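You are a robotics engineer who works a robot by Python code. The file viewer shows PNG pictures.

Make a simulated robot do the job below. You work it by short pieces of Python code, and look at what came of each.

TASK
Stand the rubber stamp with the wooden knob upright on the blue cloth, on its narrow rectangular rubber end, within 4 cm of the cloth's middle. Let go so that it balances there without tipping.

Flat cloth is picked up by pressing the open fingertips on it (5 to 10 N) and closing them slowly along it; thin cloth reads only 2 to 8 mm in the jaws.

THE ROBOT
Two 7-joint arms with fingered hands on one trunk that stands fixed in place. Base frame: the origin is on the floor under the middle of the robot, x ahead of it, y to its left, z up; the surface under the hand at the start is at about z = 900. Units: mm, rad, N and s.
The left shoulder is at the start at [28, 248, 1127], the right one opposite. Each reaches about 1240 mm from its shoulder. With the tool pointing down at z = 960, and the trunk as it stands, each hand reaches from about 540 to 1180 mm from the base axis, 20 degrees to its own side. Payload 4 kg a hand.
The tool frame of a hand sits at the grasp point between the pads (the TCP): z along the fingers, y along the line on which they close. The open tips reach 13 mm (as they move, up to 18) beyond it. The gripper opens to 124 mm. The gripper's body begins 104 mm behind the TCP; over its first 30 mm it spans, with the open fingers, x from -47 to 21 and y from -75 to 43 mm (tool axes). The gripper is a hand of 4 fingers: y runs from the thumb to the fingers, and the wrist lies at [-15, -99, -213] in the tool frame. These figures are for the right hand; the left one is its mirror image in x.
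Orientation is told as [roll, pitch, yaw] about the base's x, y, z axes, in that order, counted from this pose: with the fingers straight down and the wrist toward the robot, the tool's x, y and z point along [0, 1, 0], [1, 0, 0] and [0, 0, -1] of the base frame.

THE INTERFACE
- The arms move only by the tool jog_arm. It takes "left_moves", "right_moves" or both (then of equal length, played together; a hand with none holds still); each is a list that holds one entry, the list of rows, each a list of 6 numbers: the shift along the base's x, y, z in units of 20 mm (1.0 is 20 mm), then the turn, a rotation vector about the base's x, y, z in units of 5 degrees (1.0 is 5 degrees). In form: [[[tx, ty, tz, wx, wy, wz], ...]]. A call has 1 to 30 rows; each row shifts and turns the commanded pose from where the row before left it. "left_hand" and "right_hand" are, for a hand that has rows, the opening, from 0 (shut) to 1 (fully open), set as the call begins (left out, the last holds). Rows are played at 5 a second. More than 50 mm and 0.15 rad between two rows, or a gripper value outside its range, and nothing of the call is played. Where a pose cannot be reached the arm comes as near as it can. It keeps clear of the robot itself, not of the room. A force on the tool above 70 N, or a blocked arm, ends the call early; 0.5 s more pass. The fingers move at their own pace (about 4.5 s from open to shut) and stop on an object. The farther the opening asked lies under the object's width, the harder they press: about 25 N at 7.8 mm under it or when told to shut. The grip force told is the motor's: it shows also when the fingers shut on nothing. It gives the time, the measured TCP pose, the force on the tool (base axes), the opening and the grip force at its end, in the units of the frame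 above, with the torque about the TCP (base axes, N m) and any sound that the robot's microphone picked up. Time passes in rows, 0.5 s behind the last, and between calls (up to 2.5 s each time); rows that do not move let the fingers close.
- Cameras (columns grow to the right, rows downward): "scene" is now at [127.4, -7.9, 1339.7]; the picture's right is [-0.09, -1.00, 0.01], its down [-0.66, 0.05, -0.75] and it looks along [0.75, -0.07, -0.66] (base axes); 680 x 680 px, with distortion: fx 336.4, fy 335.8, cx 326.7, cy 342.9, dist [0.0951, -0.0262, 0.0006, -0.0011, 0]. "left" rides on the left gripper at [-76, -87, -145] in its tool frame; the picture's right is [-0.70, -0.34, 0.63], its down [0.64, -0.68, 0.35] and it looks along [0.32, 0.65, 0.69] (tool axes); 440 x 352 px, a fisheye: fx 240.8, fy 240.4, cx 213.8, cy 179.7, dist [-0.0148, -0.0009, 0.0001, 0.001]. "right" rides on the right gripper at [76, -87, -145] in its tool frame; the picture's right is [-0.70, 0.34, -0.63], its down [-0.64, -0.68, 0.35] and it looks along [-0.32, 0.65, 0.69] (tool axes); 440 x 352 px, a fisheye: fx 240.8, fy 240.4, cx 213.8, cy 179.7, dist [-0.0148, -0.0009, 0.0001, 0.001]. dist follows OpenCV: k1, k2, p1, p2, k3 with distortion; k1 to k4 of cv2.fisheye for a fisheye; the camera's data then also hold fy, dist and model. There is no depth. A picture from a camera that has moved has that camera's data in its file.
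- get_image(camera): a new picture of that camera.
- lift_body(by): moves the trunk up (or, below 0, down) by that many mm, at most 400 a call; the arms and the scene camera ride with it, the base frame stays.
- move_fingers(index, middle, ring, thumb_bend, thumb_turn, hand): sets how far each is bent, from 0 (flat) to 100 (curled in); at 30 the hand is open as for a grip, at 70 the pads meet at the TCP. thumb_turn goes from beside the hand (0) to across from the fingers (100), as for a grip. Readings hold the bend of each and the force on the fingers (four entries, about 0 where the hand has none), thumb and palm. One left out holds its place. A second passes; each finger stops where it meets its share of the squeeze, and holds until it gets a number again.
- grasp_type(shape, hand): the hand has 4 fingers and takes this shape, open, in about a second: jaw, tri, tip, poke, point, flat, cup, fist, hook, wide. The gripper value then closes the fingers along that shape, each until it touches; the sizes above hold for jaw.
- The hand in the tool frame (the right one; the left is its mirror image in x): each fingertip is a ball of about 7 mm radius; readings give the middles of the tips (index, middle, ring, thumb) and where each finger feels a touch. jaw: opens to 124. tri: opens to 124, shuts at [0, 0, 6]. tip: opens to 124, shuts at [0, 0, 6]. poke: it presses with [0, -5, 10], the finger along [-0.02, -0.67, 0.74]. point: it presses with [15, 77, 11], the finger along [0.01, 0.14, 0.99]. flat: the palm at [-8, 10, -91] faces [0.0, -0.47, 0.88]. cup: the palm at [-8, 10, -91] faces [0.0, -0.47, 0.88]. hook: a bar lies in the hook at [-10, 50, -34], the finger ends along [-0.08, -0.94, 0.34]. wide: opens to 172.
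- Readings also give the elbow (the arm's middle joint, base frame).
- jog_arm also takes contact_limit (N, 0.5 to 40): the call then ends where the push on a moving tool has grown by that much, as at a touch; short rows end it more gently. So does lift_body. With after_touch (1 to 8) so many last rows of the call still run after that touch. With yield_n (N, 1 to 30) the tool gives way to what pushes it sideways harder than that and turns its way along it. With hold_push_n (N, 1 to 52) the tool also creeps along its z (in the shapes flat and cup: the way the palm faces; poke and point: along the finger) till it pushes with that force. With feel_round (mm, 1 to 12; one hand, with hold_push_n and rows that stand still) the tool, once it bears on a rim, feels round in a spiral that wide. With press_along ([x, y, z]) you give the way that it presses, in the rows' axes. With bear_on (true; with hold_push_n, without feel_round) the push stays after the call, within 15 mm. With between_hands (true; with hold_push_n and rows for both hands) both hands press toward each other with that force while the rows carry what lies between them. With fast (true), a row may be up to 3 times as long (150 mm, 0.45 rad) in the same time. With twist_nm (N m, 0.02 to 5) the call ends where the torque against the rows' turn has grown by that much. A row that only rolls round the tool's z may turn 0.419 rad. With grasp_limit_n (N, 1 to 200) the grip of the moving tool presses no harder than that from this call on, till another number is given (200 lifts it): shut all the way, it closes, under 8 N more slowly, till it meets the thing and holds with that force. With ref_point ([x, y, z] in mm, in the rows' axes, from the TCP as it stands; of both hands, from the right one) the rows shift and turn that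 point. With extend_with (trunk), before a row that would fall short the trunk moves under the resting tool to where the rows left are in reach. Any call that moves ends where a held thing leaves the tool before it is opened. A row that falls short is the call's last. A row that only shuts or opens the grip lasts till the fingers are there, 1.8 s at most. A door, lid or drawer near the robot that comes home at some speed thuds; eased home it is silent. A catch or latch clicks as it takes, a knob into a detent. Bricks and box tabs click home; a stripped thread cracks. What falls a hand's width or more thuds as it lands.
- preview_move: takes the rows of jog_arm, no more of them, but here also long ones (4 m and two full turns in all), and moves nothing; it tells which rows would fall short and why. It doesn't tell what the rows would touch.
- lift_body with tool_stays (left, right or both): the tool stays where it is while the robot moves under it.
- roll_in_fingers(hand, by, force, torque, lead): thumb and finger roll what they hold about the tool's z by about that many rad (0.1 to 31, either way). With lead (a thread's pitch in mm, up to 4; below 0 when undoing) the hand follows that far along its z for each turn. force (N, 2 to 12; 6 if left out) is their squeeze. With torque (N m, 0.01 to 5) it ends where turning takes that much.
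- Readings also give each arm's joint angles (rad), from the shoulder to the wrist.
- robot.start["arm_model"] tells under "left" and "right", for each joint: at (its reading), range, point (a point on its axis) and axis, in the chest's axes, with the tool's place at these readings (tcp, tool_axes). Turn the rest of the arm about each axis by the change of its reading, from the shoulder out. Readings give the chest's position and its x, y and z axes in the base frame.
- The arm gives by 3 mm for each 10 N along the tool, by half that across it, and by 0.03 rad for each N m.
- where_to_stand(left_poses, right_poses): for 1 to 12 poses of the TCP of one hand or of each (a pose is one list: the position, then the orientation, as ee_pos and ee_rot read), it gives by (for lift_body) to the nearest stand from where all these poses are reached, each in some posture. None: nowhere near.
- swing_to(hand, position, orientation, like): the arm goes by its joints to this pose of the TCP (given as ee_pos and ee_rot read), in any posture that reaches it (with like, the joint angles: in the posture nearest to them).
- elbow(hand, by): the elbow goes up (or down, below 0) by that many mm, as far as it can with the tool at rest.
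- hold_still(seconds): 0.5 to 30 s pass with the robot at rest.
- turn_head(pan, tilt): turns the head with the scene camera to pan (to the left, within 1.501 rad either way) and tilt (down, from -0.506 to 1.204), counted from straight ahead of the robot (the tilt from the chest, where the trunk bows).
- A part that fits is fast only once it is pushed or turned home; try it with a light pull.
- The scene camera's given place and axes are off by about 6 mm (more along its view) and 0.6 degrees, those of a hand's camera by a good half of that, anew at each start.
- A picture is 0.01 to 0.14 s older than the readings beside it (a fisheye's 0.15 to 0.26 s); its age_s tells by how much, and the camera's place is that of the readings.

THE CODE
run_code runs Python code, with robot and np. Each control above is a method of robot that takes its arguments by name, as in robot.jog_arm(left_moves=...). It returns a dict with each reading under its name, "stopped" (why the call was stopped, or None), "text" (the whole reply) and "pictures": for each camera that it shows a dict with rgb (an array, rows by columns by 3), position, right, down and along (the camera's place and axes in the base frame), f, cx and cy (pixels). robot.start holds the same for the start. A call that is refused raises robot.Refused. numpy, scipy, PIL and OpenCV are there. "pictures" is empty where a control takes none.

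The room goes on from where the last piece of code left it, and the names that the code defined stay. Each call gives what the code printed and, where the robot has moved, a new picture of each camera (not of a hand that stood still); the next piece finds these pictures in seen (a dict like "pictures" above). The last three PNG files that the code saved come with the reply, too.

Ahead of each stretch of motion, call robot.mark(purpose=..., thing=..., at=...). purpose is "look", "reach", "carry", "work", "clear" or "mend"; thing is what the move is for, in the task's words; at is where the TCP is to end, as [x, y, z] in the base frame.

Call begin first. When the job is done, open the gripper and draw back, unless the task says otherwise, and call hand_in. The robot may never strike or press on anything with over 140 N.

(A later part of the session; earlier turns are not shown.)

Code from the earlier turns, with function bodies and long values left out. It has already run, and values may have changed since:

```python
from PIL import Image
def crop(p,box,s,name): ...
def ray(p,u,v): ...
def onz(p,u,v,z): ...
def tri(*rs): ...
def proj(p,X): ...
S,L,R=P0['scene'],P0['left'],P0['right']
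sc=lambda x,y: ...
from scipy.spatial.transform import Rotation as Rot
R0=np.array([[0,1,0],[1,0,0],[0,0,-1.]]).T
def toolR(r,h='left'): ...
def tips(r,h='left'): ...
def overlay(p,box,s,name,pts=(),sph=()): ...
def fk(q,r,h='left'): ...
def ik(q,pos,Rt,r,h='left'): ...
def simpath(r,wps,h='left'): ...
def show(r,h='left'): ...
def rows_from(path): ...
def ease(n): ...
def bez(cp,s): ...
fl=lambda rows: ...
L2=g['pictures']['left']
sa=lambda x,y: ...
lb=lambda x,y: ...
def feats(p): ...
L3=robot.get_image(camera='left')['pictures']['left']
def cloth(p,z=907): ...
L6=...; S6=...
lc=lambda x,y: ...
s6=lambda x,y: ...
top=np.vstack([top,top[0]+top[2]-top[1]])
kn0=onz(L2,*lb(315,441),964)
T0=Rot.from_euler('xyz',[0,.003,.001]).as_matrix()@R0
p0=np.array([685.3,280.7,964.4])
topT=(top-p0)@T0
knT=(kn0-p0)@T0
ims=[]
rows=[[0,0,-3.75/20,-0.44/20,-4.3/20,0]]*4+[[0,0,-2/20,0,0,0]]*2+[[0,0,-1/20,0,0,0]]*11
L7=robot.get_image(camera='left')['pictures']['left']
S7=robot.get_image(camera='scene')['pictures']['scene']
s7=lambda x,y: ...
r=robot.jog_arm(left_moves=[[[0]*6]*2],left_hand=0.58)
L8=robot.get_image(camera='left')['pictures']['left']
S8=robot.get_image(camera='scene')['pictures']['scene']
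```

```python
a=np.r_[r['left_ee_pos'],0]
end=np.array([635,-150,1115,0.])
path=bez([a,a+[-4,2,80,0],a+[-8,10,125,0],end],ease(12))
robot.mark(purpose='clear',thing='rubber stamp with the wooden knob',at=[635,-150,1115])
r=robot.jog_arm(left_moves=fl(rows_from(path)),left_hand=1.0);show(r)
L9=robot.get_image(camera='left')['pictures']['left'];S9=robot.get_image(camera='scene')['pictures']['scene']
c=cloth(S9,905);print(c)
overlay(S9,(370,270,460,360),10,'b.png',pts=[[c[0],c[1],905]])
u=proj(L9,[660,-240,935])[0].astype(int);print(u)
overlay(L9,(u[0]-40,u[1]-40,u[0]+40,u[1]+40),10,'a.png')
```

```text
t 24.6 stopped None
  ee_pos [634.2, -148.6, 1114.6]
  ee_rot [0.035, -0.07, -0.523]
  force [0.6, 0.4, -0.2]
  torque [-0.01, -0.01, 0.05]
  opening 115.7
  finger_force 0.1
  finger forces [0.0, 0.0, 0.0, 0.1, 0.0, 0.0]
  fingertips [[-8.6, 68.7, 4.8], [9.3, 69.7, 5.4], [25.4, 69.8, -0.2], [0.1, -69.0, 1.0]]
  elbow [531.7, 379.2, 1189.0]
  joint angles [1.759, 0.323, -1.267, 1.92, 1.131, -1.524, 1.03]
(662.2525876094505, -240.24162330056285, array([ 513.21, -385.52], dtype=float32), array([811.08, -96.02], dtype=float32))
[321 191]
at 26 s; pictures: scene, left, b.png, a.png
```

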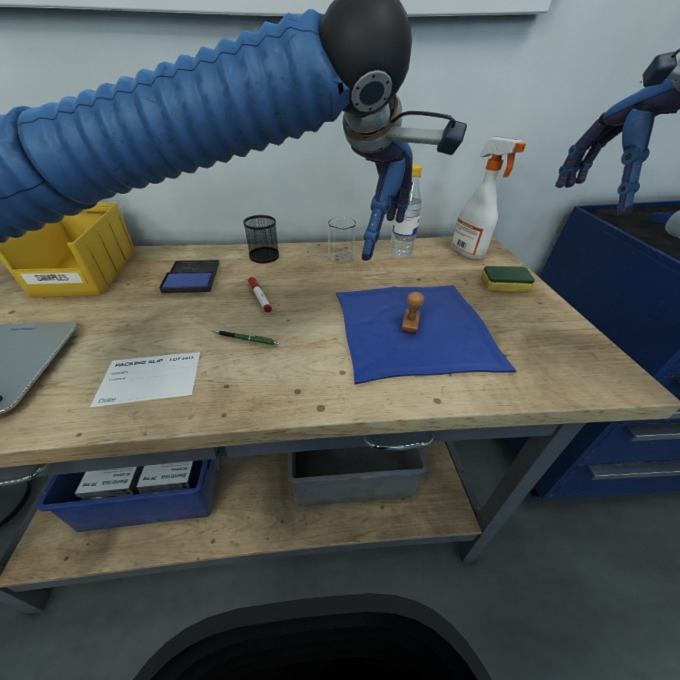

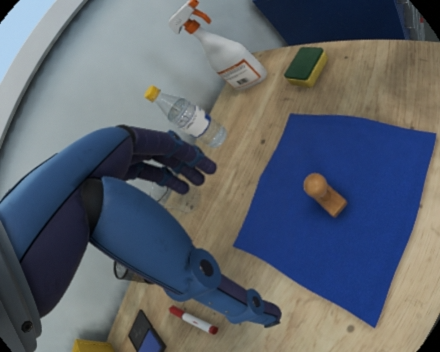

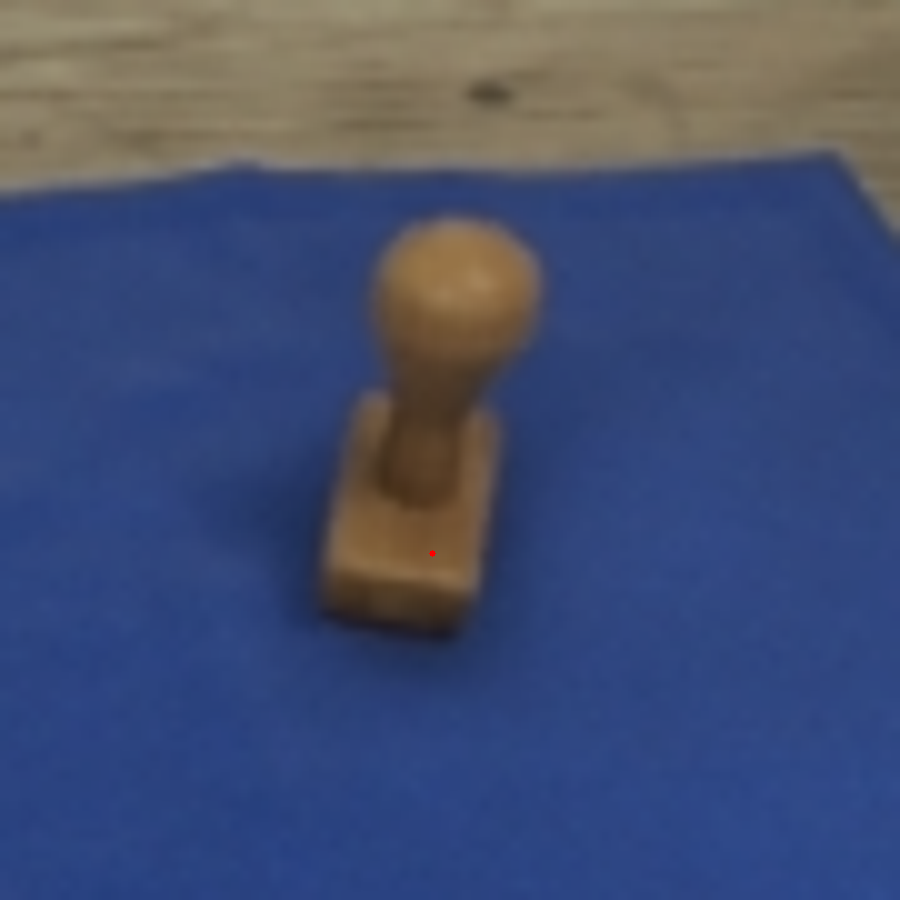

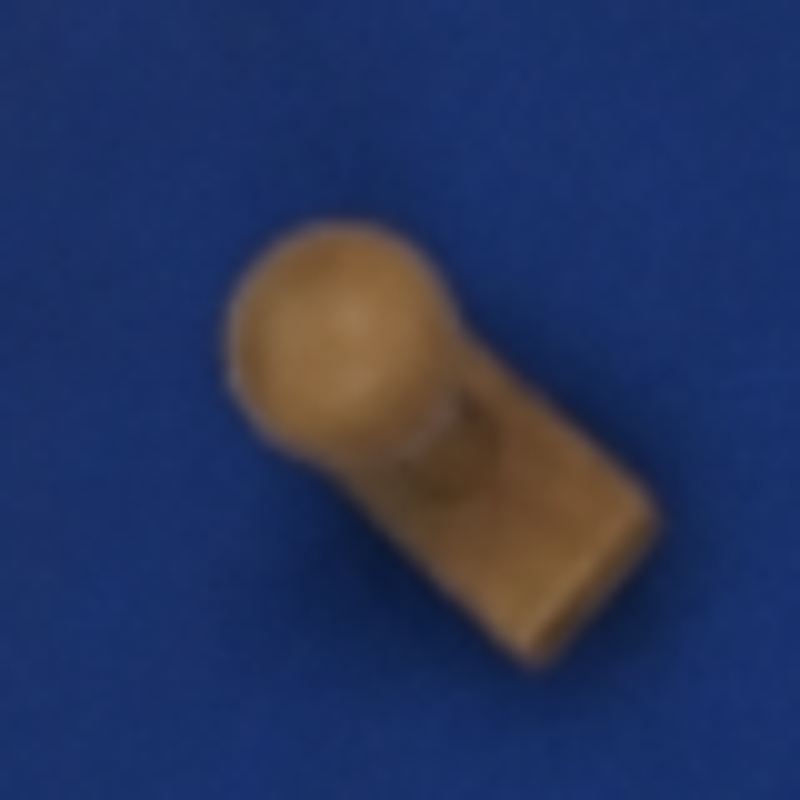

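```python
l9=lambda x,y:(u[0]-40+x/10-.5,u[1]-40+y/10-.5)
k,_=tri(ray(S9,*s7(458,295)),ray(L9,*l9(342,338)));n,_=tri(ray(S9,*s7(420,475)),ray(L9,*l9(447,452)))
print(k,n,'lean',np.degrees(np.arctan2(np.linalg.norm((k-n)[:2]),(k-n)[2])))
cc=np.array([onz(L9,*p,906) for p in [(290,113),(436,133),(375,327),(233,246)]]).mean(0)
print(cc,np.linalg.norm(n[:2]-cc[:2]),np.linalg.norm(n[:2]-c[:2]))
Sf=robot.get_image(camera='scene')['pictures']['scene']
Image.fromarray(np.vstack([S['rgb'][130:440],Sf['rgb'][130:440]]).astype(np.uint8)).save('a.png')
```

```text
[ 657.4 -235.1  972. ] [ 655.6 -234.1  930.2] lean 2.8201898762383366
[ 653.17 -242.44  906.  ] 8.686145946606633 9.05408519218982
at 28 s; pictures: a.png
```

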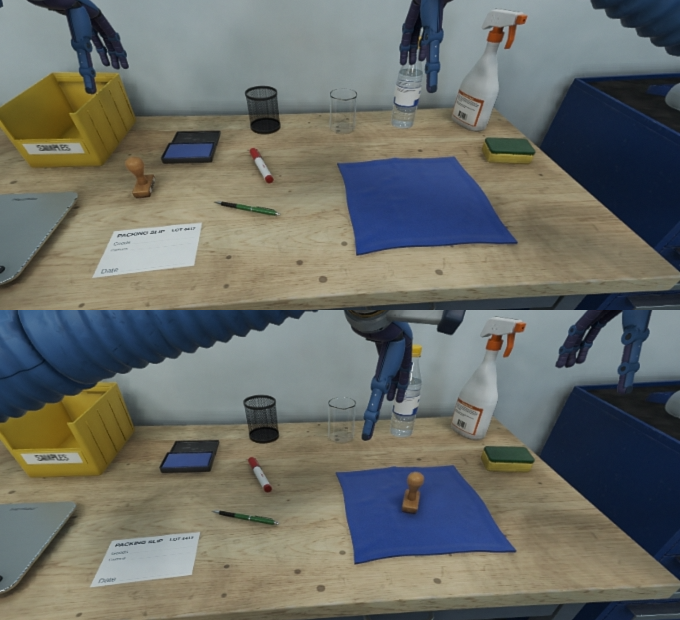

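Request:
hand_in()

```text
Handed in.
```

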